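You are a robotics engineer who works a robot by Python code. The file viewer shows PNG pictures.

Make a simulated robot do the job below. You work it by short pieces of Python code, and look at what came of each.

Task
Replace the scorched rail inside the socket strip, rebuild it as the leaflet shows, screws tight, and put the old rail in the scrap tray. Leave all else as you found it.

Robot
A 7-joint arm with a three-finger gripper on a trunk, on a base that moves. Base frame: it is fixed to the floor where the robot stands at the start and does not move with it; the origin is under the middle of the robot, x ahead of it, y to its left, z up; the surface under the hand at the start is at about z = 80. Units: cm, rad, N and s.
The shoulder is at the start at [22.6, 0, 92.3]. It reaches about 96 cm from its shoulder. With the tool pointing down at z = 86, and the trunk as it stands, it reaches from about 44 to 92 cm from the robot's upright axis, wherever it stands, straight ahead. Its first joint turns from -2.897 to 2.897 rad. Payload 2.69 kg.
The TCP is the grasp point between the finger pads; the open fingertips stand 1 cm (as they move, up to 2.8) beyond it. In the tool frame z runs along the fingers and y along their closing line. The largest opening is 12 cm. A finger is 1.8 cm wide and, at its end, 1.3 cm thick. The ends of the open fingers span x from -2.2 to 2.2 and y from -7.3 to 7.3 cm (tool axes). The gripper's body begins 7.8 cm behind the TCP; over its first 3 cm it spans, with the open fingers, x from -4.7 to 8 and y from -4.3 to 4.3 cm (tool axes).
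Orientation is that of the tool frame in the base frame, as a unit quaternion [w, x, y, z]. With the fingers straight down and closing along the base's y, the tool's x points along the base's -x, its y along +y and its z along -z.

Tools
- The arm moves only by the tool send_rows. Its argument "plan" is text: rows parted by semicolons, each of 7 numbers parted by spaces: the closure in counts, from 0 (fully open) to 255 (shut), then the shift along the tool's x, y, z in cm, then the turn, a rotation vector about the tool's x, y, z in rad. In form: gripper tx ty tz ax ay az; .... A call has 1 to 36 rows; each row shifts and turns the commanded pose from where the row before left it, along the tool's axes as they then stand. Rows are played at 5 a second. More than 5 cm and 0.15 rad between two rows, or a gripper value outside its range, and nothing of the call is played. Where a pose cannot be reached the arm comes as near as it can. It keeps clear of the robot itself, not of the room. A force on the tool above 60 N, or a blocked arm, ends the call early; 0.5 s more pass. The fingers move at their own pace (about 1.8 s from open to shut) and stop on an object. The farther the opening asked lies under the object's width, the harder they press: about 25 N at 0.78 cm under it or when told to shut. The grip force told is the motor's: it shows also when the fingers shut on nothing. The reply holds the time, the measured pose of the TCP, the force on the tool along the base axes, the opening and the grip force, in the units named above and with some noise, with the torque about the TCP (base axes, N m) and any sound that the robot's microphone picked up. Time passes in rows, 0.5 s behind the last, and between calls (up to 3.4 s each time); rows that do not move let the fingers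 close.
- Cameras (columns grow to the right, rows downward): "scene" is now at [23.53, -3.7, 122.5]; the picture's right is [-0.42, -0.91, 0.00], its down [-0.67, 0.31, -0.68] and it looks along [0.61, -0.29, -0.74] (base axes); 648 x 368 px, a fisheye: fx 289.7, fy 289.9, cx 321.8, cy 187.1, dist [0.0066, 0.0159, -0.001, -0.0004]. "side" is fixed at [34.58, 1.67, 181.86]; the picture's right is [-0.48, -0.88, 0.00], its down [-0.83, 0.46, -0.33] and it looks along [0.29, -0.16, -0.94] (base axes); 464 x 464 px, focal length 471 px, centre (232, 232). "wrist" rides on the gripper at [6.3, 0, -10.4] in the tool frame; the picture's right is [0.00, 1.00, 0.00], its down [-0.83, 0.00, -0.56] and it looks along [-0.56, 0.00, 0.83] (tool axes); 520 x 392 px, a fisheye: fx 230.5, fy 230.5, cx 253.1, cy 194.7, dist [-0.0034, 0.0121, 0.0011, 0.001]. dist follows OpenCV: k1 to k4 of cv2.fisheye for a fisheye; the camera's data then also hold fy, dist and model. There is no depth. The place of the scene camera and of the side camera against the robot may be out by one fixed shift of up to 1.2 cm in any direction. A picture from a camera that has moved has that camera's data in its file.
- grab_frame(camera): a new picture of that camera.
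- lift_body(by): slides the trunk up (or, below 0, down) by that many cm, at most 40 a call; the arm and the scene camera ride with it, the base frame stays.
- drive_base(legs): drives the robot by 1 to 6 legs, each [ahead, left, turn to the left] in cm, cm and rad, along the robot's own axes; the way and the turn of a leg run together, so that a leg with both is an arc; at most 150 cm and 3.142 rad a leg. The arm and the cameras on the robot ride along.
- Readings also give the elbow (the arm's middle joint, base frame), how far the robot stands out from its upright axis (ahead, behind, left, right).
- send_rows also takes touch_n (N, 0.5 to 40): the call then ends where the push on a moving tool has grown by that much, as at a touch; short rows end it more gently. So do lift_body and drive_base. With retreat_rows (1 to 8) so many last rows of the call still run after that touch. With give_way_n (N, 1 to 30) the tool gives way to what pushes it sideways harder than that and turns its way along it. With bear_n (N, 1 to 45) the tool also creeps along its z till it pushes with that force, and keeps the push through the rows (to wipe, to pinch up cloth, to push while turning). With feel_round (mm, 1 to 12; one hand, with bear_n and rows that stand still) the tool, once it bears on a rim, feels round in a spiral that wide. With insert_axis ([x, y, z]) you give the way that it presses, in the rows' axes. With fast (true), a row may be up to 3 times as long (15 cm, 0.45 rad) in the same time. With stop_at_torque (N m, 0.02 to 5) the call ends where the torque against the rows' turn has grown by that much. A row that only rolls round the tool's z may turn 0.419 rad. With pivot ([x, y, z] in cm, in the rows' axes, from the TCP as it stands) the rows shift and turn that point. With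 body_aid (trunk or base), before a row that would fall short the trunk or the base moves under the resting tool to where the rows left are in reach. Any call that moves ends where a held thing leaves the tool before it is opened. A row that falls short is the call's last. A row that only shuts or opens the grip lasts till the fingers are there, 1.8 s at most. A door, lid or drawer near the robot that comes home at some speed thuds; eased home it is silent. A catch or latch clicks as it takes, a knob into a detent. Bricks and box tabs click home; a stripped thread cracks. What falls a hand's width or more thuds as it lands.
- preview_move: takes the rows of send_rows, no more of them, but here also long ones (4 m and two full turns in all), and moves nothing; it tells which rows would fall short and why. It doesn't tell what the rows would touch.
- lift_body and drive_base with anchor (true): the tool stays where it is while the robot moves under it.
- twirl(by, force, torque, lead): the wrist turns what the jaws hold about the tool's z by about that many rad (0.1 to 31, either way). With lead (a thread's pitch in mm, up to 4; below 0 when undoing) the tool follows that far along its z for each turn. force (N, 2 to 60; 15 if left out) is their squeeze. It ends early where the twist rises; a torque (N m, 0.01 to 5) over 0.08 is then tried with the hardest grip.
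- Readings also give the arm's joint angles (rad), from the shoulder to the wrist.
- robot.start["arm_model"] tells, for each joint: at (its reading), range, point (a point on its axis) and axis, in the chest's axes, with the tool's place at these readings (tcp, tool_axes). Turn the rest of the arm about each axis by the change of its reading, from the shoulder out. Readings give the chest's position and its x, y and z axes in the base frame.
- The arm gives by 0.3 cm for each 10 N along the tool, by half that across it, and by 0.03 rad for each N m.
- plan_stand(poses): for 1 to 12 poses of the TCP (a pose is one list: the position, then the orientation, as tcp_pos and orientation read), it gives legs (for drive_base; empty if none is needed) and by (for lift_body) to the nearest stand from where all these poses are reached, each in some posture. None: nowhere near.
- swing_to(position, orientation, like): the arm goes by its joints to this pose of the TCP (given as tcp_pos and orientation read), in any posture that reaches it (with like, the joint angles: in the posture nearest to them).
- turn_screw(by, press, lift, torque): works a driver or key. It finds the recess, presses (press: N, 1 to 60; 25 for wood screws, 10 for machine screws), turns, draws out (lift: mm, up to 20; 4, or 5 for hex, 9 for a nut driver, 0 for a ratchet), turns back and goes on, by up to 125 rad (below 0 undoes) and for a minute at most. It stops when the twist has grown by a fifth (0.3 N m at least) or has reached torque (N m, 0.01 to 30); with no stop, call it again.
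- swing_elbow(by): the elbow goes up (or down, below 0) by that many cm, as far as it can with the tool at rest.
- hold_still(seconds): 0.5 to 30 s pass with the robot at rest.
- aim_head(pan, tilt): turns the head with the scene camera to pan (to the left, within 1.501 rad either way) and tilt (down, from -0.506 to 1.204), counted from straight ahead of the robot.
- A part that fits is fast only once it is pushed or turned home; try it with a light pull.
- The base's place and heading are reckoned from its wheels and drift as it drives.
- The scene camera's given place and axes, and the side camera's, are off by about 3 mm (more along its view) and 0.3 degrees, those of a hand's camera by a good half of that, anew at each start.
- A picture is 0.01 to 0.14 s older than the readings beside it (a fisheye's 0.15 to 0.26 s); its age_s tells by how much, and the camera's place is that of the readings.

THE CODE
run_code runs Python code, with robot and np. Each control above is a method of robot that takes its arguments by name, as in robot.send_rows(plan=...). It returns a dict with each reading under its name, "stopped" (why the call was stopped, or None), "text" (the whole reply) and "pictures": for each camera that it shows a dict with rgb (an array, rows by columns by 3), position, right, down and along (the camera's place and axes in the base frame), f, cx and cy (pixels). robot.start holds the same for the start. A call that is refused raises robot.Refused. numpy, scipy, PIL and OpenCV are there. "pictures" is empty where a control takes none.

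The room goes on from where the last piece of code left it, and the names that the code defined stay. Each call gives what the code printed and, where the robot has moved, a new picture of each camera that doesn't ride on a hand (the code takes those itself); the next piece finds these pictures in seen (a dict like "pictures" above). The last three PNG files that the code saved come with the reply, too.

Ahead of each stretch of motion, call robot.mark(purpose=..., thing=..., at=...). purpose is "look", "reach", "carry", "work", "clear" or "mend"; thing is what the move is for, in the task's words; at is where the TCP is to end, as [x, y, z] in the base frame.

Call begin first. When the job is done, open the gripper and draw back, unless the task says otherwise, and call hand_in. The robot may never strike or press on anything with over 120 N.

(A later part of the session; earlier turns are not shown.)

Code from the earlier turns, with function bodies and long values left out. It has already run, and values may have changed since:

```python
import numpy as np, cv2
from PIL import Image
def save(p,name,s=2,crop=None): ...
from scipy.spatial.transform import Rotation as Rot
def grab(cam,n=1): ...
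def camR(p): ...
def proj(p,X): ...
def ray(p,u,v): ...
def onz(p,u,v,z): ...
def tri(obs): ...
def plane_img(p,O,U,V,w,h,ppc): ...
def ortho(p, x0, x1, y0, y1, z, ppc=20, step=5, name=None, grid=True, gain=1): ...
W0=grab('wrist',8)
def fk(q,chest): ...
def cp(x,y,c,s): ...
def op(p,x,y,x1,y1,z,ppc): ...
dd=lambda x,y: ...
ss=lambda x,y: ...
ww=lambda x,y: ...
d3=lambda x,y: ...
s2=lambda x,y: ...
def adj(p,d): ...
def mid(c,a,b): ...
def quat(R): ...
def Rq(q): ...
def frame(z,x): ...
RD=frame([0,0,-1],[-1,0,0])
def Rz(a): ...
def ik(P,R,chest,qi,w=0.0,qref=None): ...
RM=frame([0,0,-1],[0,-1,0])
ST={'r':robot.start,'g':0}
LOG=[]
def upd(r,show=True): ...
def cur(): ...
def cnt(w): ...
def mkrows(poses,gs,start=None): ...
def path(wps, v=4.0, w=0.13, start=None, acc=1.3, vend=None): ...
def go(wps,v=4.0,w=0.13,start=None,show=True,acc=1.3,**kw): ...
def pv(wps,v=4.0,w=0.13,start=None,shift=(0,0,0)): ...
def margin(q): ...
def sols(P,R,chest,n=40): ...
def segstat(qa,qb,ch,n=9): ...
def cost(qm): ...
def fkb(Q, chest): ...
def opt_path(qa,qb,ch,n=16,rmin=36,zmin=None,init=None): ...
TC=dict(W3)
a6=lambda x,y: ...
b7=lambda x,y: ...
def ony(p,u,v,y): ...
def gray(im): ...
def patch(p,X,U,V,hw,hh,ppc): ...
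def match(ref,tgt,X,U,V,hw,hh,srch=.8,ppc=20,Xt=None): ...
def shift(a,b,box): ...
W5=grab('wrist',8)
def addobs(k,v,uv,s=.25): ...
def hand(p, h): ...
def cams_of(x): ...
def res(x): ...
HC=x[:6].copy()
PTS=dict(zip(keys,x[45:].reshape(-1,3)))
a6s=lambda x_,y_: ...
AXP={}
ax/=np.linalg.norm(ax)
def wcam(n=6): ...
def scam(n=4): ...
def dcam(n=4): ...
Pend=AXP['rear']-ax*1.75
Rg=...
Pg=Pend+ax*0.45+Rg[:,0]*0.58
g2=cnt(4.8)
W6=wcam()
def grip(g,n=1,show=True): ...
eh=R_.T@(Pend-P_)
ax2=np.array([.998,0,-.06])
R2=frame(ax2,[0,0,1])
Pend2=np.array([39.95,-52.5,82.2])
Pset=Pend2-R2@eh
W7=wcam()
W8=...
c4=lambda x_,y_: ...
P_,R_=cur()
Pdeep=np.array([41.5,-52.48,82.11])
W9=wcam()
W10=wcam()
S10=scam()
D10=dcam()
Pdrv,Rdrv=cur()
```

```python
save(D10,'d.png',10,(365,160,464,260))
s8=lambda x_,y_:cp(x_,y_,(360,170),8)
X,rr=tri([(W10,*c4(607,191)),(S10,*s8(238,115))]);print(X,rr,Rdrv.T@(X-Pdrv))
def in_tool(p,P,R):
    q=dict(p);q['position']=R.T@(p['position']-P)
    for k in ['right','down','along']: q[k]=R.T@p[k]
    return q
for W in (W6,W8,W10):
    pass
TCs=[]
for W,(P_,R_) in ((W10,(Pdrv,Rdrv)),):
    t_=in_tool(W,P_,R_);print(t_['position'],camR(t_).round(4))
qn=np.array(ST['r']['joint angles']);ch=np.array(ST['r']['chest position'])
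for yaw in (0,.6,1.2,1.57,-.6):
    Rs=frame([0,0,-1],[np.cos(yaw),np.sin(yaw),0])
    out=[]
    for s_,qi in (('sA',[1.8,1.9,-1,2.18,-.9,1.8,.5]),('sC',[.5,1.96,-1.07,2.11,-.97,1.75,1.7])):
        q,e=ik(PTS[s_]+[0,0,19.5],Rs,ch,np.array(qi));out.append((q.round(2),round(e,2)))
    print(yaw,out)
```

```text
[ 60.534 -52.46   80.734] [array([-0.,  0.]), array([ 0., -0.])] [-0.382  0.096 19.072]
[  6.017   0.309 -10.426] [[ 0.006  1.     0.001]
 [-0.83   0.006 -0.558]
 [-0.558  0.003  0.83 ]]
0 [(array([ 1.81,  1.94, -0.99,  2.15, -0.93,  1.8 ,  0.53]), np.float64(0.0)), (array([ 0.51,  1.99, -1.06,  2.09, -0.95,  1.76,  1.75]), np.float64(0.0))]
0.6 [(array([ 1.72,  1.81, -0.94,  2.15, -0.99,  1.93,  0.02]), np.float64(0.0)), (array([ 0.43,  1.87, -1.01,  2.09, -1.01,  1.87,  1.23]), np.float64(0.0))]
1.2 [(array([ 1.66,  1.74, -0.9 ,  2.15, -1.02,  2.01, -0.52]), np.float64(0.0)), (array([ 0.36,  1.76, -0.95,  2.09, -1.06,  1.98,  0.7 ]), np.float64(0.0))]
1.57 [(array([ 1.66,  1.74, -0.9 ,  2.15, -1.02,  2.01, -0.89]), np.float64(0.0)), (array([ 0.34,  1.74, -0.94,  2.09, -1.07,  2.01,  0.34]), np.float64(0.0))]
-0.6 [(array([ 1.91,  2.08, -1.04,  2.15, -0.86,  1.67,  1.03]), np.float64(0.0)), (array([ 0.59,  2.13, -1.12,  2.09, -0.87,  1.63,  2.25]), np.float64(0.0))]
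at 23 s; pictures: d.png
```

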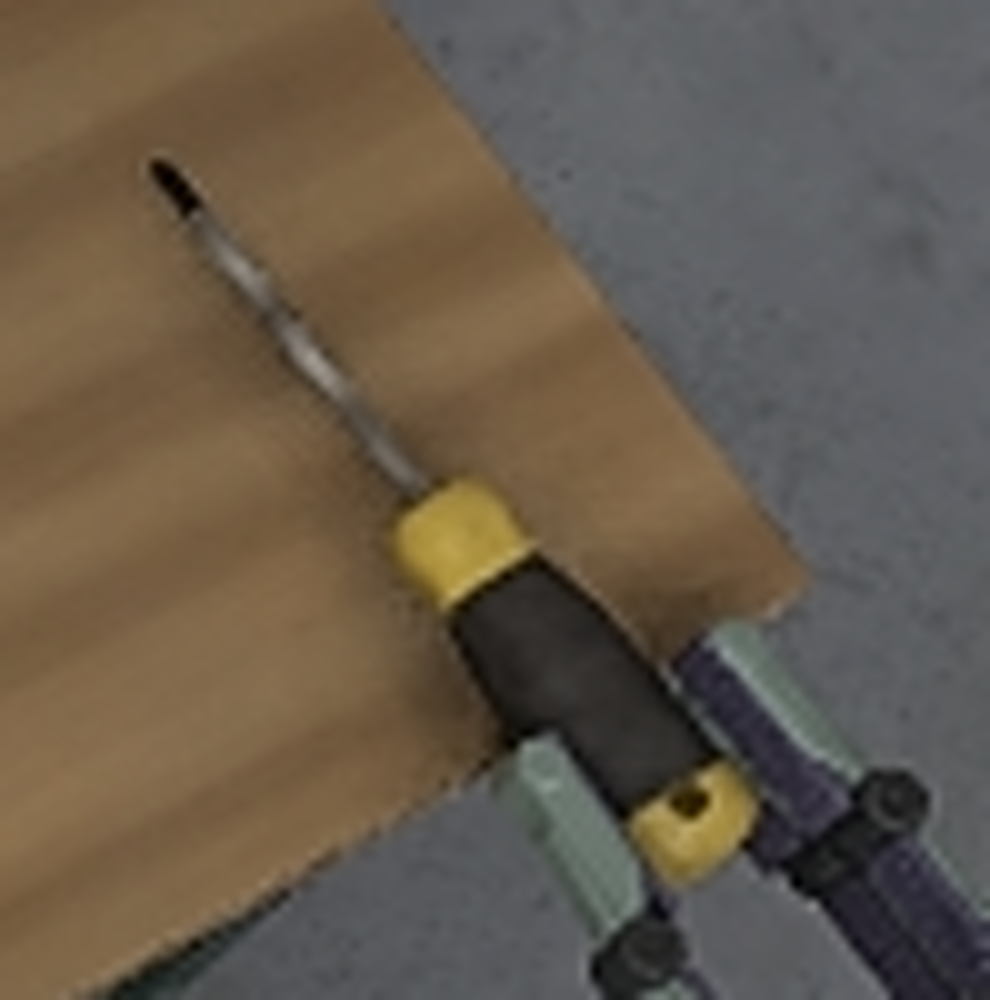

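```python
MOUNTS=[(np.array([6.12,-.12,-10.45]),camR(W0)@RD),(np.array([6.245,.028,-10.387]),camR(W5)@Rq([-0.106,0.802,0.146,0.569]))]
def mount():
    p=np.mean([m[0] for m in MOUNTS],0);M=np.mean([m[1] for m in MOUNTS],0)
    return dict(TC,position=p,right=M[0],down=M[1],along=M[2])
def cam_at(P,R,rgb=None,h=None):
    m=hand(mount(),HC if h is None else h);q=dict(m);q['position']=P+R@m['position']
    for k in ['right','down','along']: q[k]=R@m[k]
    q['rgb']=rgb;return q
def readpose():
    # TCP from the two independent readings
    p=robot.grab_frame(camera='wrist')['pictures']['wrist'];P1,R1=cur();m=mount()
    R2_=camR(p).T@camR(m);P2=p['position']-R2_@m['position']
    if not ST.get('lastm') is ST['r'] : MOUNTS.append((R1.T@(p['position']-P1),camR(p)@R1));ST['lastm']=ST['r']
    Rm=Rot.from_matrix(np.array([R1,R2_])).mean().as_matrix()
    return (P1+p['position']-Rm@m['position'])/2,Rm
ST['C']=(np.array([41.47,-52.44,82.13]),Rot.from_matrix(np.array([R2,Rdrv])).mean().as_matrix())
RES=[]
def mv(wps,v=4.0,w=0.13,show=True,acc=1.3,settle=0,**kw):
    poses,gs=path(wps,v,w,ST['C'],acc);poses+=[poses[-1]]*settle;gs+=[gs[-1]]*settle
    rows=mkrows(poses,gs,ST['C'])
    for i in range(0,len(rows),36):
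        r=upd(robot.send_rows(plan='; '.join(rows[i:i+36]),**kw),show);ST['g']=gs[min(i+35,len(gs)-1)]
        if r['stopped']: break
    P,R=readpose()
    if r['stopped'] or 'bear_n' in kw or 'give_way_n' in kw or 'fell short' in r['text']: ST['C']=(P,R)
    else:
        ST['C']=poses[-1];e=np.r_[P-poses[-1][0],Rot.from_matrix(R@poses[-1][1].T).as_rotvec()];RES.append(e)
        if show: print('    resid',e[:3].round(2),(e[3:]*1000).round(1))
    return r
def pvc(wps,v=4.6,w=.14): pv(wps,v,w,start=ST['C'])
def wc(n=6):
    p=grab('wrist',n);c=cam_at(*ST['C'],p['rgb']);c['pose']=ST['C'];c['read']=(cur(),{k:p[k] for k in ('position','right','down','along')});return c
readpose()
Wc=wc();X,rr=tri([(Wc,*c4(607,191)),(S10,*s8(238,115)),(D10,380.05,175.55)]);TIP=ST['C'][1].T@(X-ST['C'][0]);print(X,rr,TIP)
Xh,rr=tri([(Wc,*c4(587,406)),(S10,*s8(640,521)),(D10,*cp(689,800,(365,160),10))]);print(Xh,rr,ST['C'][1].T@(Xh-ST['C'][0]))
Rs=frame([0,0,-1],[1,0,0])
PA=PTS['sA']+[0,0,2.5]-Rs@TIP
qA,e=ik(PA,Rs,ch,np.array([1.8,1.95,-1,2.15,-.9,1.8,.5]));print(qA,e)
P1=ST['C'][0]+[0,0,5];q1,e=ik(P1,ST['C'][1],ch,qn+[.1,.15,-.2,0,.1,0,0])
Q=opt_path(q1,qA,ch,n=10,rmin=26)
P,R,pts=fkb(Q,ch)
for i in range(len(Q)): print(Q[i].round(2),'tcp',P[i].round(0),'tip',(P[i]+R[i]@TIP).round(0),'elbow',pts[i,3].round(0))
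wps=[(P1,ST['C'][1])]+[(P[i],R[i]) for i in range(1,len(Q)-1)]+[(PA,Rs)]
pvc(wps)
```

```text
[ 60.487 -52.414  80.696] [array([ 0.6, -0.5]), array([-0.1,  0.3]), array([-0.2,  0.1])] [-0.35  -0.013 19.068]
[ 41.319 -52.383  83.334] [array([ 2.7, -2.3]), array([-0.4,  0.4]), array([-0.1,  0.3])] [ 1.193 -0.057 -0.219]
[ 1.804  1.981 -0.973  2.101 -0.898  1.816  0.511] 9.576729436310442e-07
[ 2.16  0.23 -0.53  2.06 -1.48  1.59 -0.89] tcp [ 41. -52.  87.] tip [ 60. -52.  86.] elbow [ 18. -22.  68.]
[ 2.16  0.38 -0.6   2.1  -1.45  1.67 -0.73] tcp [ 43. -50.  90.] tip [ 61. -47.  86.] elbow [ 15. -27.  70.]
[ 2.14  0.54 -0.67  2.14 -1.41  1.73 -0.58] tcp [ 44. -47.  92.] tip [ 61. -42.  85.] elbow [ 13. -31.  73.]
[ 2.11  0.73 -0.73  2.17 -1.35  1.77 -0.42] tcp [ 45. -44.  94.] tip [ 60. -39.  84.] elbow [ 11. -36.  78.]
[ 2.07  0.92 -0.79  2.19 -1.29  1.79 -0.27] tcp [ 46. -42.  96.] tip [ 59. -36.  83.] elbow [ 10. -40.  83.]
[ 2.02  1.13 -0.83  2.2  -1.22  1.8  -0.11] tcp [ 47. -39.  98.] tip [ 57. -33.  83.] elbow [ 10. -43.  90.]
[ 1.97  1.34 -0.87  2.19 -1.15  1.81  0.05] tcp [ 47. -37. 100.] tip [ 55. -32.  83.] elbow [ 11. -46.  97.]
[ 1.91  1.55 -0.9   2.18 -1.06  1.81  0.2 ] tcp [ 48. -35. 102.] tip [ 52. -31.  84.] elbow [ 13. -47. 104.]
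[ 1.86  1.77 -0.94  2.14 -0.98  1.81  0.36] tcp [ 49. -32. 104.] tip [ 51. -30.  85.] elbow [ 15. -46. 112.]
[ 1.8   1.98 -0.97  2.1  -0.9   1.82  0.51] tcp [ 49. -30. 106.] tip [ 49. -30.  87.] elbow [ 18. -44. 119.]
17 rows: every row is in reach
at 23 s; pictures: scene, side
```

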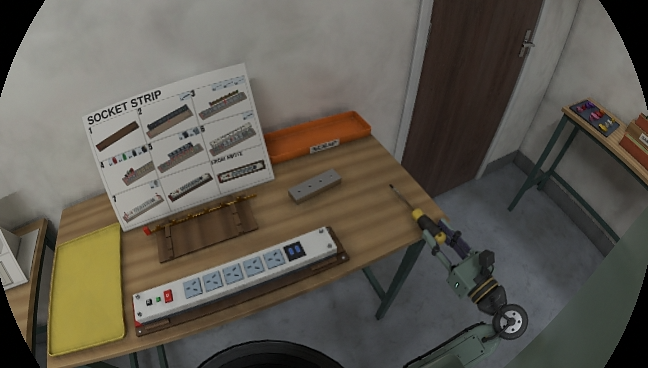

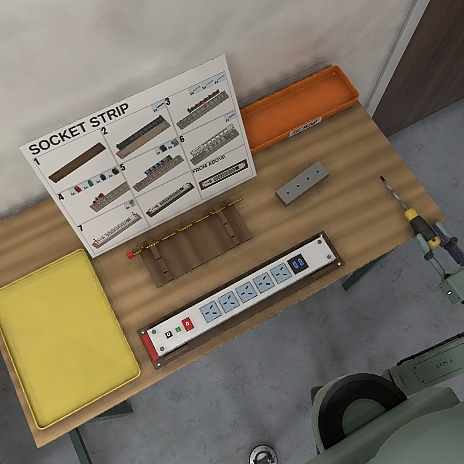

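```python
def sim(wps,v=4.,w=.13,q=None,every=2,pr=True):
    q=np.array(ST['r']['joint angles']) if q is None else q;ch=np.array(ST['r']['chest position'])
    poses,_=path(wps,v,w,ST['C']);mt=99
    for i,(p,r) in enumerate(poses):
        q,e=ik(p,r,ch,q);E=fk(q,ch)[2][3];mt=min(mt,np.hypot(max(44-E[0],0),max(E[2]-80,0)))
        if pr and (i%every==0 or i==len(poses)-1): print(q.round(2),'e %.2f'%e,'elbow',E.round(0),'tip',(p+r@TIP).round(1))
    return q,mt
tz=[86,88,89.5,90.5,91,91,90.7,90,89]
wps=[]
for i in range(len(Q)-1):
    t=P[i]+R[i]@TIP;wps.append((P[i]+[0,0,(tz[i]-t[2])*(i>0)],R[i]))
PA=PTS['sA']+[0,0,1.2]-Rs@TIP
wps+=[(PA+[0,0,1.2],Rs),(PA,Rs)]
q_,mt=sim(wps);print(mt);pvc(wps)
if mt>15:
    robot.mark(purpose='carry',thing='screwdriver to the first cover screw',at=[float(v) for v in PA])
    r=mv(wps,v=3.5,w=.12,settle=3);print(r['elbow'],r['chest position'])
    Wc=wc();Sc=scam();Dc=dcam()
    def around(p,X,hw,s,name=None,marks=()):
        u,v=proj(p,X);c=(int(u)-hw,int(v)-hw);a=cv2.copyMakeBorder(p['rgb'],100,100,100,100,0)[c[1]+100:c[1]+100+2*hw,c[0]+100:c[0]+100+2*hw]
        a=cv2.resize(a,None,fx=s,fy=s,interpolation=cv2.INTER_CUBIC)
        for M in marks:
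            m=(proj(p,M)-c+.5)*s-.5;cv2.circle(a,(int(round(m[0])),int(round(m[1]))),2,(0,255,0),-1)
        if name: Image.fromarray(a).save(name)
        print('crop',c,s);return a
    tipw=ST['C'][0]+ST['C'][1]@TIP
    Image.fromarray(np.hstack([around(p,PTS['sA'],20,14,marks=[PTS['sA'],tipw]) for p in (Wc,Sc,Dc)])).save('a.png');save(Wc,'w.png',2)
```

```text
[ 2.02  0.15 -0.36  2.01 -1.52  1.65 -0.99] e 0.00 elbow [ 20. -20.  68.] tip [ 60.5 -52.4  81.7]
[ 2.    0.27 -0.37  2.07 -1.49  1.66 -0.83] e 0.00 elbow [ 18. -24.  69.] tip [ 60.6 -51.4  86.4]
[ 1.96  0.5  -0.41  2.13 -1.44  1.76 -0.55] e 0.00 elbow [ 16. -31.  73.] tip [ 61.5 -44.7  88.8]
[ 1.9   0.77 -0.45  2.14 -1.34  1.85 -0.3 ] e 0.00 elbow [ 15. -39.  79.] tip [ 60.6 -39.4  90.3]
[ 1.83  1.03 -0.49  2.11 -1.23  1.94 -0.08] e 0.00 elbow [ 16. -44.  87.] tip [ 58.6 -35.4  91. ]
[ 1.77  1.27 -0.55  2.07 -1.14  2.01  0.12] e 0.00 elbow [ 18. -47.  95.] tip [ 55.8 -32.7  90.9]
[ 1.75  1.51 -0.68  2.05 -1.05  2.01  0.29] e 0.00 elbow [ 18. -48. 103.] tip [ 53.  -31.   90.2]
[ 1.71  1.7  -0.8   2.07 -0.99  2.01  0.48] e 0.00 elbow [ 20. -48. 110.] tip [ 50.4 -30.1  88.9]
[ 1.67  1.8  -0.89  2.11 -0.98  1.99  0.65] e 0.00 elbow [ 22. -47. 113.] tip [ 49.  -29.8  87. ]
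[ 1.67  1.78 -0.91  2.13 -1.    1.98  0.65] e 0.00 elbow [ 22. -47. 113.] tip [ 49.  -29.8  86. ]
23.977653520736162
17 rows: every row is in reach
t 27.5 tcp [49.55, -29.58, 105.0] q [0.002, 1.0, 0.001, 0.002] F [0.3, 0.2, -1.1] T [-0.01, 0.0, 0.02] w 3.36 gf 24.9 stop: None
    mean force: [-0.07, -0.24, -1.12]
    joint angles: [1.78, 1.932, -0.984, 2.135, -0.939, 1.82, 0.545]
    joints allow a turn about the tool's z of: [0.0, -3.665]
    resid [ 0.26  0.18 -0.03] [-4.4 -4.2  2.3]
[18.39, -45.15, 117.72] [12.66, -12.23, 102.97]
crop (231, 85) 14
crop (309, 226) 14
crop (308, 236) 14
at 28 s; pictures: scene, side, a.png, w.png
```

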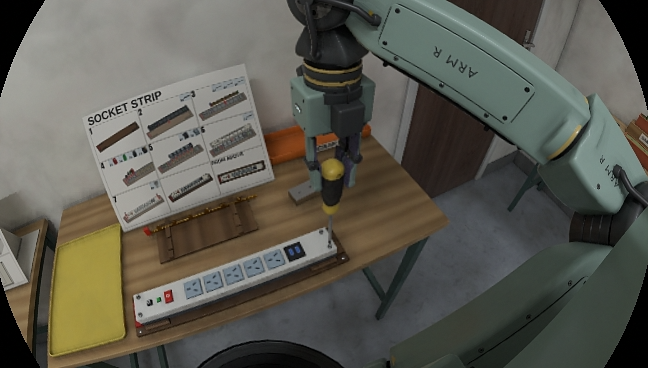

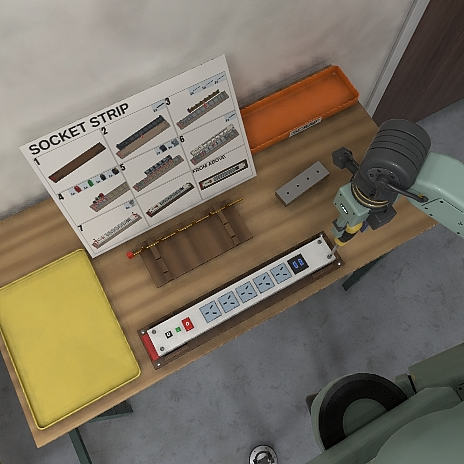

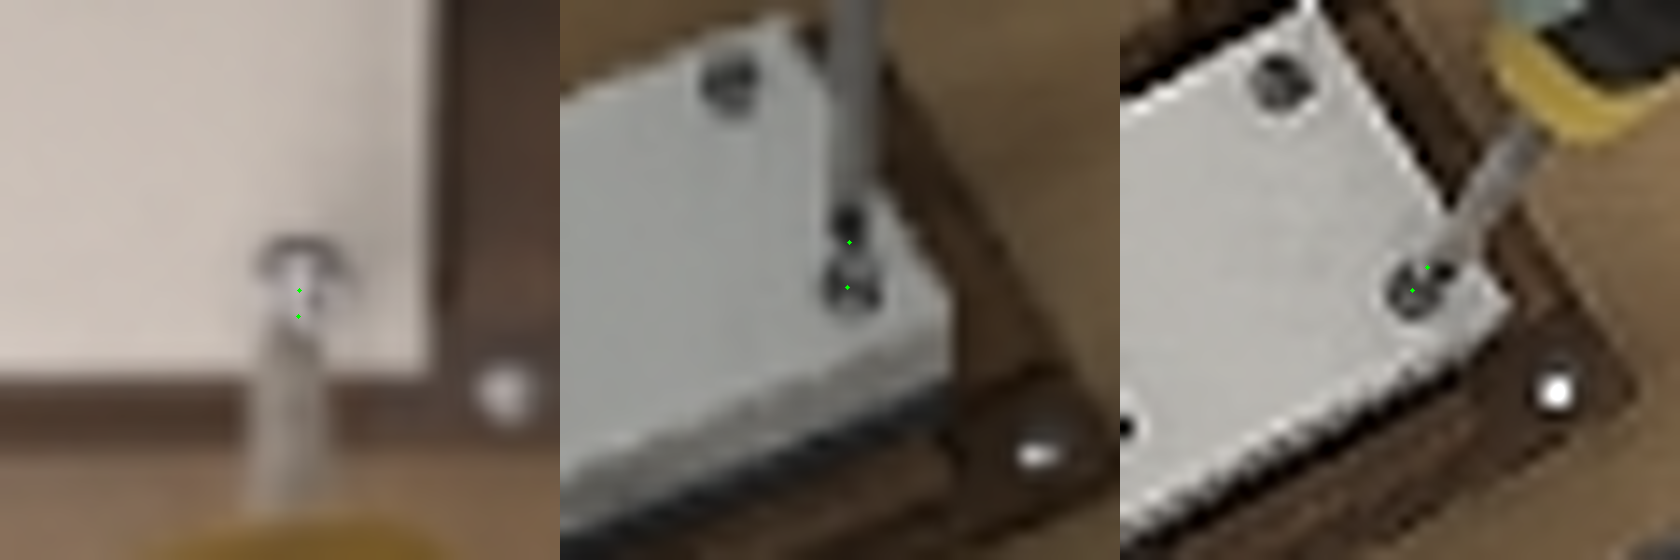

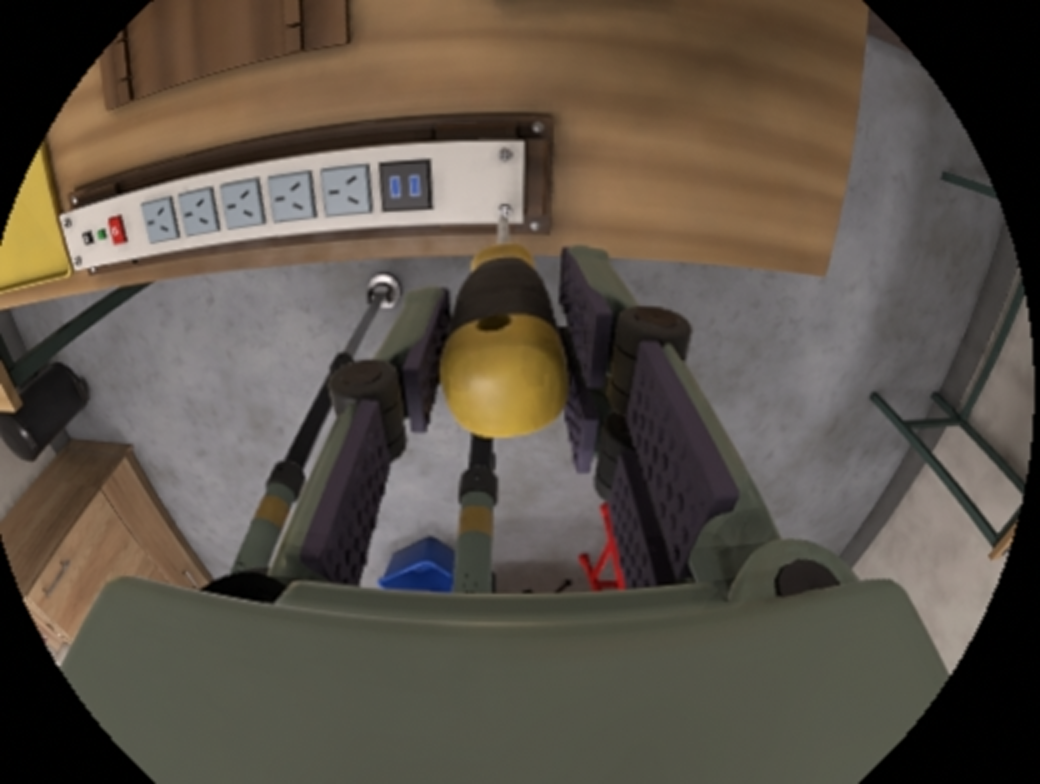

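```python
P_,R_=ST['C'];HOV={'sA':P_+[.13,-.07,-.5]}
robot.mark(purpose='work',thing='near right cover screw',at=[float(v) for v in HOV['sA']])
mv([(HOV['sA'],R_)],v=.5)
r=robot.turn_screw(by=-25,press=14,lift=4);upd(r);print(r['text'])
upd(robot.hold_still(seconds=.5),False);ST['C']=readpose();print(ST['C'][0],ST['C'][0]+ST['C'][1]@TIP)
def look3(X,hw=20,s=14,name='a.png',marks=()):
    global Wc,Sc,Dc
    Wc=wc();Sc=scam();Dc=dcam()
    Image.fromarray(np.hstack([around(p,X,hw,s,marks=marks) for p in (Wc,Sc,Dc)])).save(name)
look3(PTS['sA']);save(Wc,'w.png',2)
```

```text
t 28.6 tcp [49.6, -29.66, 104.58] q [0.002, 1.0, 0.001, 0.002] F [-0.7, -0.6, -0.8] T [-0.02, -0.01, -0.01] w 3.36 gf 25.3 stop: None
    joint angles: [1.784, 1.927, -0.991, 2.142, -0.948, 1.815, 0.545]
    joints allow a turn about the tool's z of: [0.0, -3.665]
    resid [0.16 0.12 0.06] [-4.9 -4.   1.8]
t 69.2 tcp [49.08, -29.57, 103.97] q [-0.01, 0.047, 0.999, 0.001] F [0.0, -0.1, -0.7] T [0.02, 0.03, 0.02] w 3.36 gf 25.0 stop: the wrist has no room to roll
    joint angles: [1.738, 1.859, -0.974, 2.15, -0.967, 1.885, -2.452]
    turned: -0.367
    stopped: the wrist has no room to roll
time_s: 69.2
tcp_pos: [49.08, -29.57, 103.97]
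orientation: [-0.01, 0.047, 0.999, 0.001]
wrist_force: [0.0, -0.1, -0.7]
torque: [0.02, 0.03, 0.02]
gripper_width: 3.36
grip_force: 25.0
joint angles: [1.738, 1.859, -0.974, 2.15, -0.967, 1.885, -2.452]
elbow: [19.82, -46.01, 114.99]
trunk travel left (down, up): [-60.7, 0.6]
robot x, y, heading: [-0.18, -12.35, 0.0]
stands out: [54.6, 30.6, 30.6, 41.6]
chest position: [12.66, -12.23, 102.96]
chest axes: [[1.0, 0.0004, 0.0], [-0.0004, 1.0, 0.0], [0.0, 0.0, 1.0]]
head pan, tilt: [-0.436, 0.826]
turned: -0.367
stopped: the wrist has no room to roll
[ 49.065 -29.609 103.983] [ 49.045 -29.597  84.912]
crop (230, 86) 14
crop (309, 225) 14
crop (308, 236) 14
at 70 s; pictures: scene, side, a.png, w.png
```

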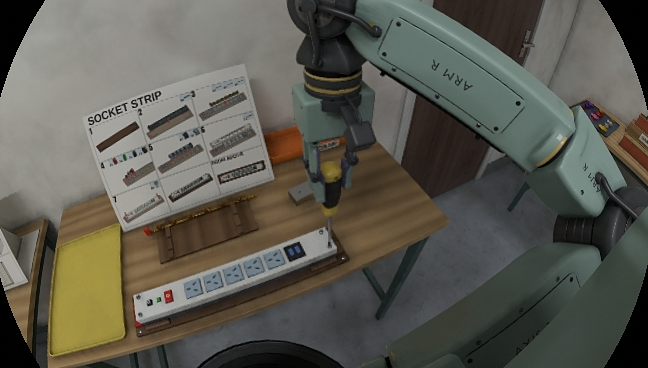

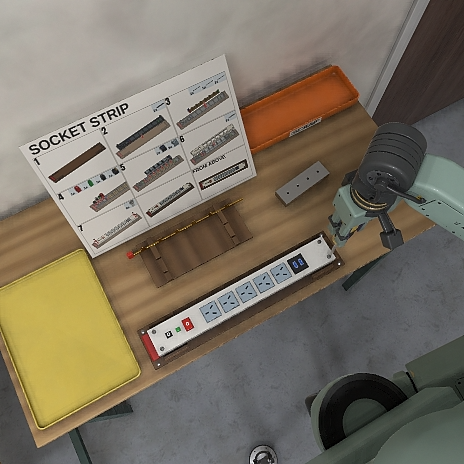

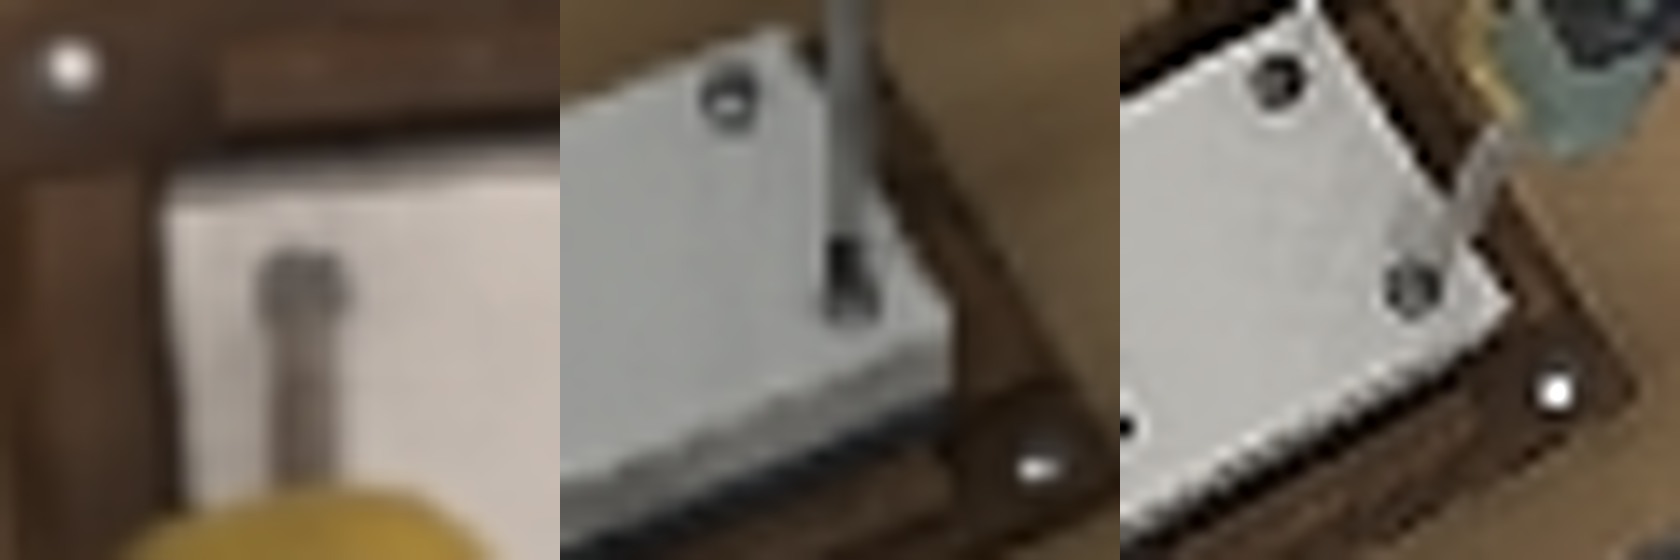

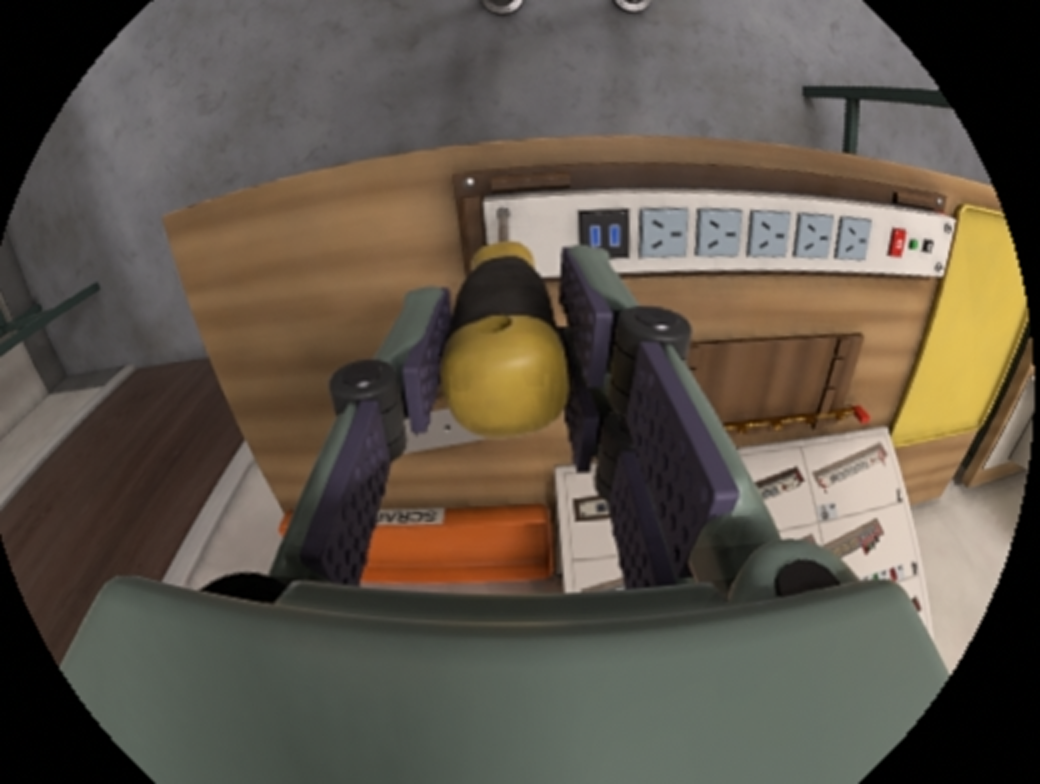

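```python
for n in (4,8,12,18):
    print(n*.3,robot.preview_move(plan='; '.join(['255 0 0 0 0 0 0.3']*n))['text'])
print(robot.preview_move(plan='; '.join(['255 0 0 0 0 0 -0.1']*8))['text'])
print(robot.preview_move(plan='; '.join(['255 0 0 0 0 0 0.15']*36))['text'])
```

```text
1.2 every row is in reach
2.4 every row is in reach
3.5999999999999996 every row is in reach
5.3999999999999995 every row is in reach
would fall short: row 7, 8 (row 7: joint 6, 7 at its end (1 is at the shoulder); short by 0.1 cm and 0.052 rad; another posture of the arm reaches the last pose; with body_aid the robot looks for a place from which the rows are in reach)
every row is in reach
at 70 s; pictures: scene, side
```

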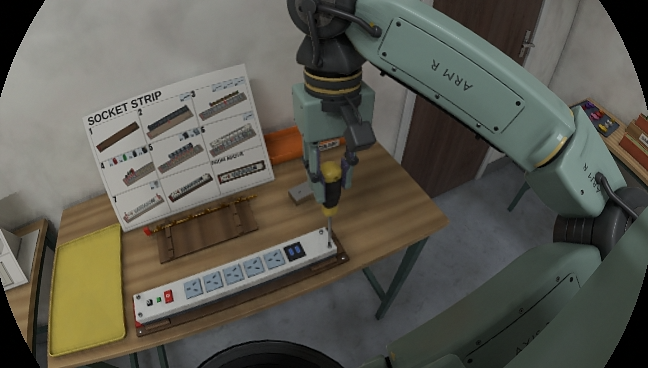

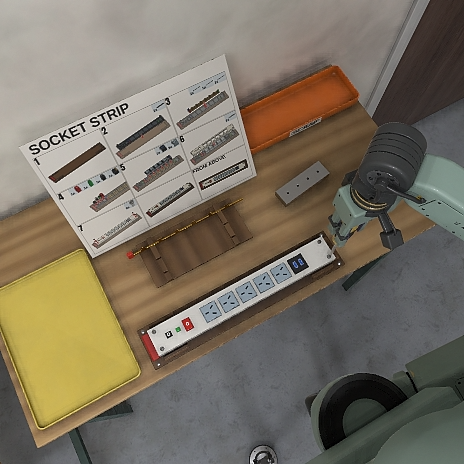

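```python
r=grip(255,1)
for l in LOG:
    t=[x for x in l['text'].split('\n') if 'joints allow' in x]
    print(l['joint angles'],t[0][-18:] if t else '')
```

```text
t 70.0 tcp [49.09, -29.58, 103.98] q [-0.01, 0.046, 0.999, 0.001] F [-0.7, 0.1, -0.4] T [-0.01, 0.01, 0.0] w 3.36 gf 25.0 stop: None
    mean force: [0.12, 0.51, -0.79]
    joint angles: [1.737, 1.859, -0.974, 2.15, -0.967, 1.885, -2.452]
    joints allow a turn about the tool's z of: [0.349, -0.524]
[-0.684, 2.018, 0.92, 1.817, 0.916, 2.011, 1.705] 
[-0.686, 2.018, 0.922, 1.815, 0.915, 2.009, 1.707] 
[2.007, 0.705, -0.59, 1.709, -1.346, 1.787, -0.904] f: [1.396, -2.094]
[2.007, 0.703, -0.59, 1.709, -1.346, 1.785, -0.904] 
[1.857, 0.421, -0.482, 1.691, -1.37, 1.686, -1.19] f: [4.189, -1.745]
[1.845, 0.419, -0.485, 1.674, -1.372, 1.681, -1.206] f: [4.189, -1.745]
[1.845, 0.419, -0.485, 1.676, -1.374, 1.679, -1.204] 
[1.845, 0.419, -0.485, 1.674, -1.372, 1.679, -1.206] f: [4.189, -1.745]
[2.037, 0.154, -0.354, 1.998, -1.511, 1.674, -1.0] of: [4.014, -1.92]
[2.037, 0.15, -0.354, 2.005, -1.517, 1.67, -0.998] 
[2.039, 0.15, -0.354, 2.005, -1.518, 1.669, -0.998] of: [4.014, -1.92]
[2.037, 0.148, -0.354, 2.005, -1.518, 1.67, -1.0] of: [4.014, -1.92]
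[2.021, 0.14, -0.363, 1.993, -1.525, 1.653, -1.025] of: [4.014, -1.92]
[2.021, 0.138, -0.361, 1.993, -1.525, 1.653, -1.025] of: [4.014, -1.92]
[1.78, 1.932, -0.984, 2.135, -0.939, 1.82, 0.545]  of: [0.0, -3.665]
[1.784, 1.927, -0.991, 2.142, -0.948, 1.815, 0.545]  of: [0.0, -3.665]
[1.738, 1.859, -0.974, 2.15, -0.967, 1.885, -2.452] 
[1.737, 1.859, -0.974, 2.15, -0.967, 1.885, -2.452] 
[1.737, 1.859, -0.974, 2.15, -0.967, 1.885, -2.452] f: [0.349, -0.524]
at 70 s; pictures: scene, side
```

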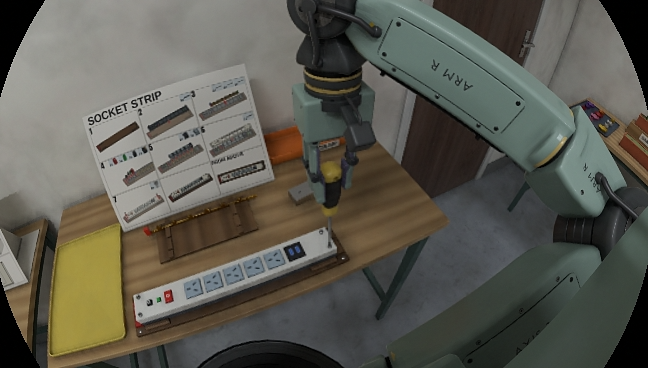

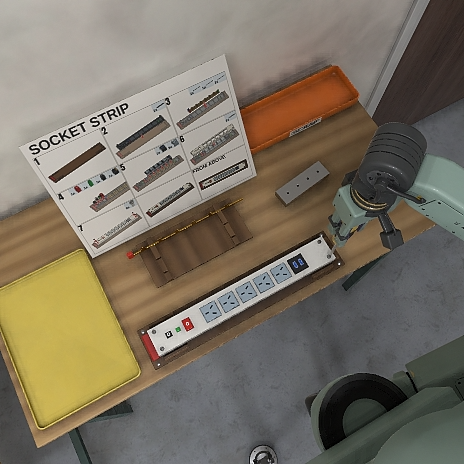

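```python
base=np.array([-0.0,-12.25,0])
def torobot(P,R,th):
    Z=Rz(-th);return Z@(np.array(P)-base)+base,Z@R
for th in (-.3,-.45,-.6):
    print('turn',th,'shoulder',(Rz(th)@np.array([22.66,0,0])+base).round(1))
    for nm,P_,R_,qi in (('sA hi',PTS['sA']+[0,0,19.3],Rs,[1.5,2.16,-1.1,2.15,-.8,1.6,.8]),('sB hi',PTS['sB']+[0,0,19.3],Rs,[1.5,2.16,-1.1,2.15,-.8,1.6,.8]),('sC',PTS['sC']+[0,0,19.3],Rs,[0,2.0,-1.07,2.,-.97,1.75,1.7]),('drv',Pdrv,Rdrv,[1.7,.2,-.4,2.1,-1.5,1.65,-1]),('drv0',Pg,Rg,[1.5,.4,-.4,1.9,-1.4,1.65,-1]),('mod',[50.8,-23,85],RM,[1.2,1.9,-1.4,2.3,-1.2,1.4,0]),('yel',[58,24,84],RM,[-.3,1.9,-1.9,1.3,-1,1.4,0]),('scrap',[85,-44,85],RM,[.2,1.9,-2,.6,-1,1.6,0])):
        p,r_=torobot(P_,R_,th);q,e=ik(p,r_,ch,np.array(qi));ps=robot.plan_stand(poses=[list(map(float,p))+quat(r_)])
        print('  ',nm,q.round(2),'e %.2f'%e,ps['legs'],ps['by'])
```

```text
turn -0.3 shoulder [ 21.6 -18.9   0. ]
   sA hi [ 1.47  2.11 -1.    2.21 -0.81  1.64  0.63] e 0.00 [] 0.0
   sB hi [ 1.36  2.15 -1.1   2.12 -0.84  1.61  0.62] e 0.00 [] 0.0
   sC [-0.    2.01 -1.17  1.94 -1.01  1.75  1.78] e 0.00 [] 0.0
   drv [ 1.74 -0.05 -0.35  2.2  -1.57  1.71 -1.  ] e 0.00 [] 0.0
   drv0 [ 1.51  0.23 -0.43  1.91 -1.45  1.71 -1.12] e 0.00 [] 0.0
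   mod [ 1.14  2.16 -1.56  2.48 -1.17  1.12  2.52] e 0.00 [] 0.0
   yel [-0.54  2.16 -2.15  1.54 -0.88  1.12  3.  ] e 0.15 [] 0.0
   scrap [ 0.42  1.92 -2.19  0.86 -0.89  1.38  1.52] e 0.00 [[15.0, 0.0, 0.0]] 0.0
turn -0.45 shoulder [ 20.4 -22.1   0. ]
   sA hi [ 1.24  2.16 -1.02  2.21 -0.78  1.59  0.7 ] e 0.00 [] 0.0
   sB hi [ 1.12  2.16 -1.11  2.11 -0.84  1.6   0.7 ] e 0.00 [] 0.0
   sC [-0.24  2.04 -1.24  1.84 -1.03  1.73  1.75] e 0.00 [] 0.0
   drv [ 1.64 -0.16 -0.41  2.29 -1.6   1.73 -1.  ] e 0.00 [] 0.0
   drv0 [ 1.41  0.16 -0.51  2.01 -1.48  1.68 -1.1 ] e 0.00 [] 0.0
   mod [ 0.86  2.16 -1.58  2.45 -1.17  1.12  2.62] e 0.00 [] 0.0
   yel [-0.82  2.16 -2.28  1.4  -0.77  1.12  2.92] e 0.00 [[0.0, 7.5, 0.0]] 0.0
   scrap [ 0.22  1.92 -2.19  0.85 -0.89  1.38  1.57] e 0.00 [[15.0, 0.0, 0.0]] 0.0
turn -0.6 shoulder [ 18.7 -25.    0. ]
   sA hi [ 0.96  2.16 -1.04  2.18 -0.8   1.59  0.8 ] e 0.00 [] 0.0
   sB hi [ 0.84  2.16 -1.13  2.08 -0.85  1.6   0.79] e 0.00 [] 0.0
   sC [-0.47  2.05 -1.31  1.72 -1.05  1.73  1.7 ] e 0.00 [] 0.0
   drv [ 1.53 -0.26 -0.47  2.37 -1.66  1.76 -1.01] e 0.00 [] 0.0
   drv0 [ 1.31  0.09 -0.61  2.09 -1.53  1.66 -1.08] e 0.00 [] 0.0
   mod [ 0.58  2.16 -1.61  2.4  -1.16  1.12  2.69] e 0.00 [] 0.0
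   yel [-1.08  2.12 -2.37  1.22 -0.7   1.16  2.85] e 0.00 [[0.0, 7.5, 0.0]] 0.0
   scrap [-0.01  1.91 -2.23  0.79 -0.86  1.39  1.59] e 0.00 [[15.0, 0.0, 0.0]] 0.0
at 70 s; pictures: scene, side
```

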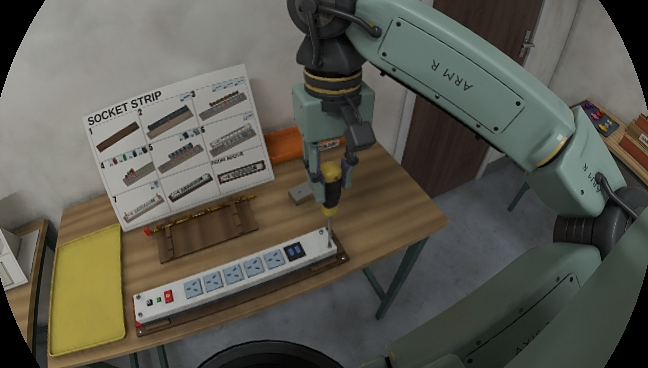

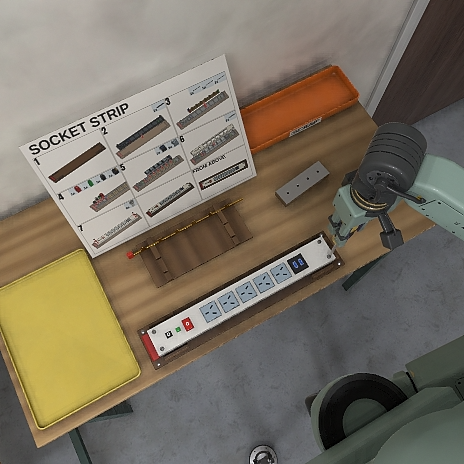

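```python
P_,R_=ST['C'];tipA=P_+R_@TIP
robot.mark(purpose='mend',thing='room for the wrist to roll at the cover screw',at=[float(v) for v in P_+[0,0,2]])
mv([(P_+[0,0,2],R_)],v=1.5,show=False)
r=upd(robot.drive_base(legs=[[0,0,-0.42]],anchor=True));print(r['robot x, y, heading'],r['chest position'],r['chest axes'])
r=upd(robot.aim_head(pan=0.45,tilt=0.95))
ST['C']=readpose();P_,R_=ST['C'];print(P_+R_@TIP)
def roll_rows(P_,R_,P2,ang,Rend=None,tip=None,step=.4):
    n=int(np.ceil(abs(ang)/step));return n
Rs=frame([0,0,-1],[1,0,0]);a_=Rot.from_matrix(R_.T@Rs).as_rotvec();print(a_)
```

```text
t 72.7 tcp [49.03, -29.75, 106.15] q [-0.012, 0.048, 0.999, 0.002] F [0.4, 0.1, -1.3] T [0.02, 0.01, 0.0] w 3.36 gf 24.9 stop: None
    joint angles: [1.58, 1.943, -0.944, 2.136, -0.881, 1.857, -2.398]
    cut short: leg 1
[-0.15, -12.31, -0.133] [12.55, -13.78, 102.95] [[0.9911, -0.1333, -0.0001], [0.1333, 0.9911, 0.0], [0.0001, 0.0, 1.0]]
t 74.3 tcp [49.02, -29.73, 106.15] q [-0.012, 0.048, 0.999, 0.002] F [0.6, -0.4, -0.7] T [-0.01, 0.02, -0.04] w 3.36 gf 24.6 stop: None
    joint angles: [1.58, 1.941, -0.944, 2.138, -0.881, 1.857, -2.398]
[ 48.965 -29.765  87.035]
[-0.036 -0.006  3.045]
at 74 s; pictures: scene, side
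```

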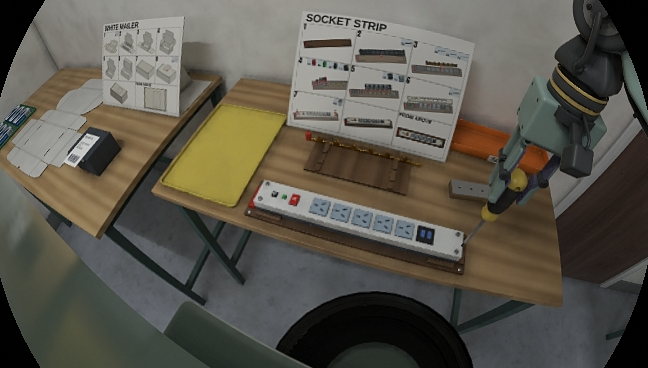

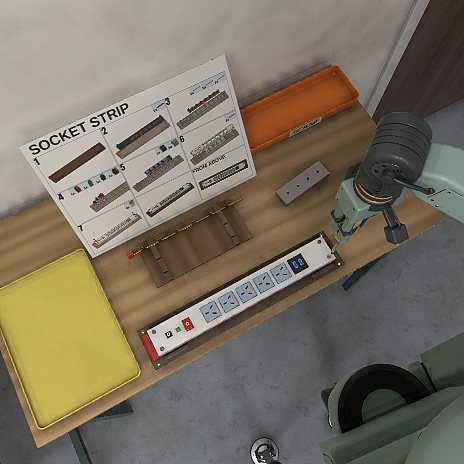

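```python
print(LOG[-2]['text']);print(LOG[-3]['text'])
r=grip(255,1)
```

```text
time_s: 72.7
tcp_pos: [49.03, -29.75, 106.15]
orientation: [-0.012, 0.048, 0.999, 0.002]
wrist_force: [0.4, 0.1, -1.3]
torque: [0.02, 0.01, 0.0]
gripper_width: 3.36
grip_force: 24.9
joint angles: [1.58, 1.943, -0.944, 2.136, -0.881, 1.857, -2.398]
elbow: [20.62, -48.15, 118.11]
trunk travel left (down, up): [-60.7, 0.7]
robot x, y, heading: [-0.15, -12.31, -0.133]
stands out: [56.7, 30.6, 30.6, 40.5]
chest position: [12.55, -13.78, 102.95]
chest axes: [[0.9911, -0.1333, -0.0001], [0.1333, 0.9911, 0.0], [0.0001, 0.0, 1.0]]
head pan, tilt: [-0.436, 0.826]
cut short: leg 1
time_s: 71.1
tcp_pos: [48.95, -29.67, 106.02]
orientation: [-0.01, 0.046, 0.999, 0.001]
wrist_force: [0.1, -0.3, -1.5]
torque: [0.03, -0.02, -0.02]
gripper_width: 3.36
grip_force: 25.2
joint angles: [1.728, 1.883, -0.937, 2.107, -0.934, 1.918, -2.456]
elbow: [20.5, -45.79, 115.91]
joints allow a turn about the tool's z of: [0.175, -0.524]
trunk travel left (down, up): [-60.7, 0.6]
robot x, y, heading: [-0.18, -12.35, 0.0]
stands out: [54.6, 30.6, 30.6, 41.3]
chest position: [12.67, -12.23, 102.96]
chest axes: [[1.0, 0.0004, -0.0001], [-0.0004, 1.0, 0.0], [0.0001, 0.0, 1.0]]
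head pan, tilt: [-0.436, 0.826]
t 74.5 tcp [49.02, -29.73, 106.15] q [-0.012, 0.048, 0.999, 0.002] F [-0.4, 0.9, -0.6] T [0.0, 0.0, -0.01] w 3.36 gf 24.3 stop: None
    mean force: [0.24, 0.36, -1.06]
    joint angles: [1.58, 1.943, -0.944, 2.138, -0.881, 1.857, -2.398]
    joints allow a turn about the tool's z of: [0.0, -0.698]
at 75 s; pictures: scene, side
```

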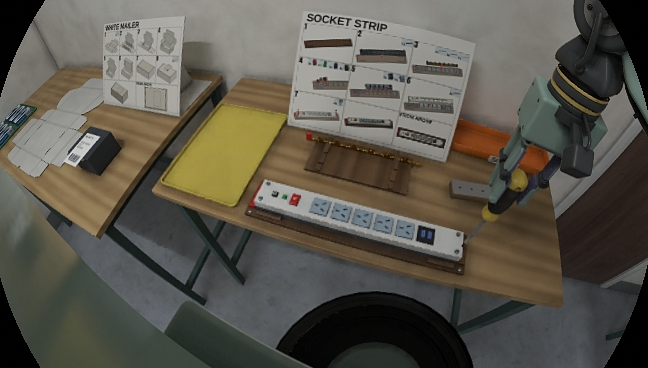

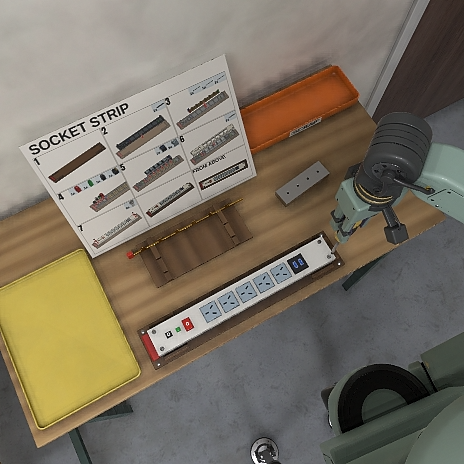

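```python
import re
th=-0.133;chest=np.array(ST['r']['chest position']);sh=chest+Rz(th)@np.array([10,0,0]);print(sh)
P_,R_=ST['C']
def probe(az,d):
    az0=np.arctan2(*(P_-sh)[[1,0]]);d0=np.hypot(*(P_-sh)[:2]);poses=[]
    for s in np.linspace(0,1,9)[1:]:
        a=az0+(az-az0)*s;dd_=d0+(d-d0)*s;poses.append((np.array([sh[0]+dd_*np.cos(a),sh[1]+dd_*np.sin(a),P_[2]-4*s]),Rz(a-az0)@R_@Rz(1.0*s)))
    zs=np.arange(103,124,.75)
    for z in zs: poses.append((np.r_[poses[-1][0][:2],z],poses[-1][1]))
    t=robot.preview_move(plan='; '.join(mkrows(poses,[255]*len(poses),ST['C'])))['text']
    m=re.search(r'\(row (\d+): ([^;]*);',t)
    return (zs[int(m.group(1))-9] if m and int(m.group(1))>8 else t[:80],m.group(2) if m else '')
for az in (-.8,-.5,-.2,.2,.7):
    for d in (31,45,58): print(az,d,probe(az,d))
```

```text
[ 22.462 -15.096 102.95 ]
-0.8 31 (np.float64(112.75), "the arm would meet the robot's body")
-0.8 45 (np.float64(111.25), "the arm would meet the robot's body")
-0.8 58 (np.float64(116.5), 'joint 2, 6 at its end (1 is at the shoulder)')
-0.5 31 (np.float64(112.75), "the arm would meet the robot's body")
-0.5 45 (np.float64(115.75), "the arm would meet the robot's body")
-0.5 58 (np.float64(116.5), 'joint 2, 6 at its end (1 is at the shoulder)')
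-0.2 31 (np.float64(117.25), "the arm would meet the robot's body")
-0.2 45 (np.float64(118.0), 'joint 2, 6 at its end (1 is at the shoulder)')
-0.2 58 (np.float64(116.5), 'joint 2, 6 at its end (1 is at the shoulder)')
0.2 31 (np.float64(119.5), 'joint 2, 6 at its end (1 is at the shoulder)')
0.2 45 (np.float64(118.0), 'joint 2, 6 at its end (1 is at the shoulder)')
0.2 58 (np.float64(116.5), 'joint 2, 6 at its end (1 is at the shoulder)')
0.7 31 (np.float64(119.5), 'joint 2, 6 at its end (1 is at the shoulder)')
0.7 45 (np.float64(118.0), 'joint 2, 6 at its end (1 is at the shoulder)')
0.7 58 (np.float64(116.5), 'joint 2, 6 at its end (1 is at the shoulder)')
at 75 s; pictures: scene, side
```

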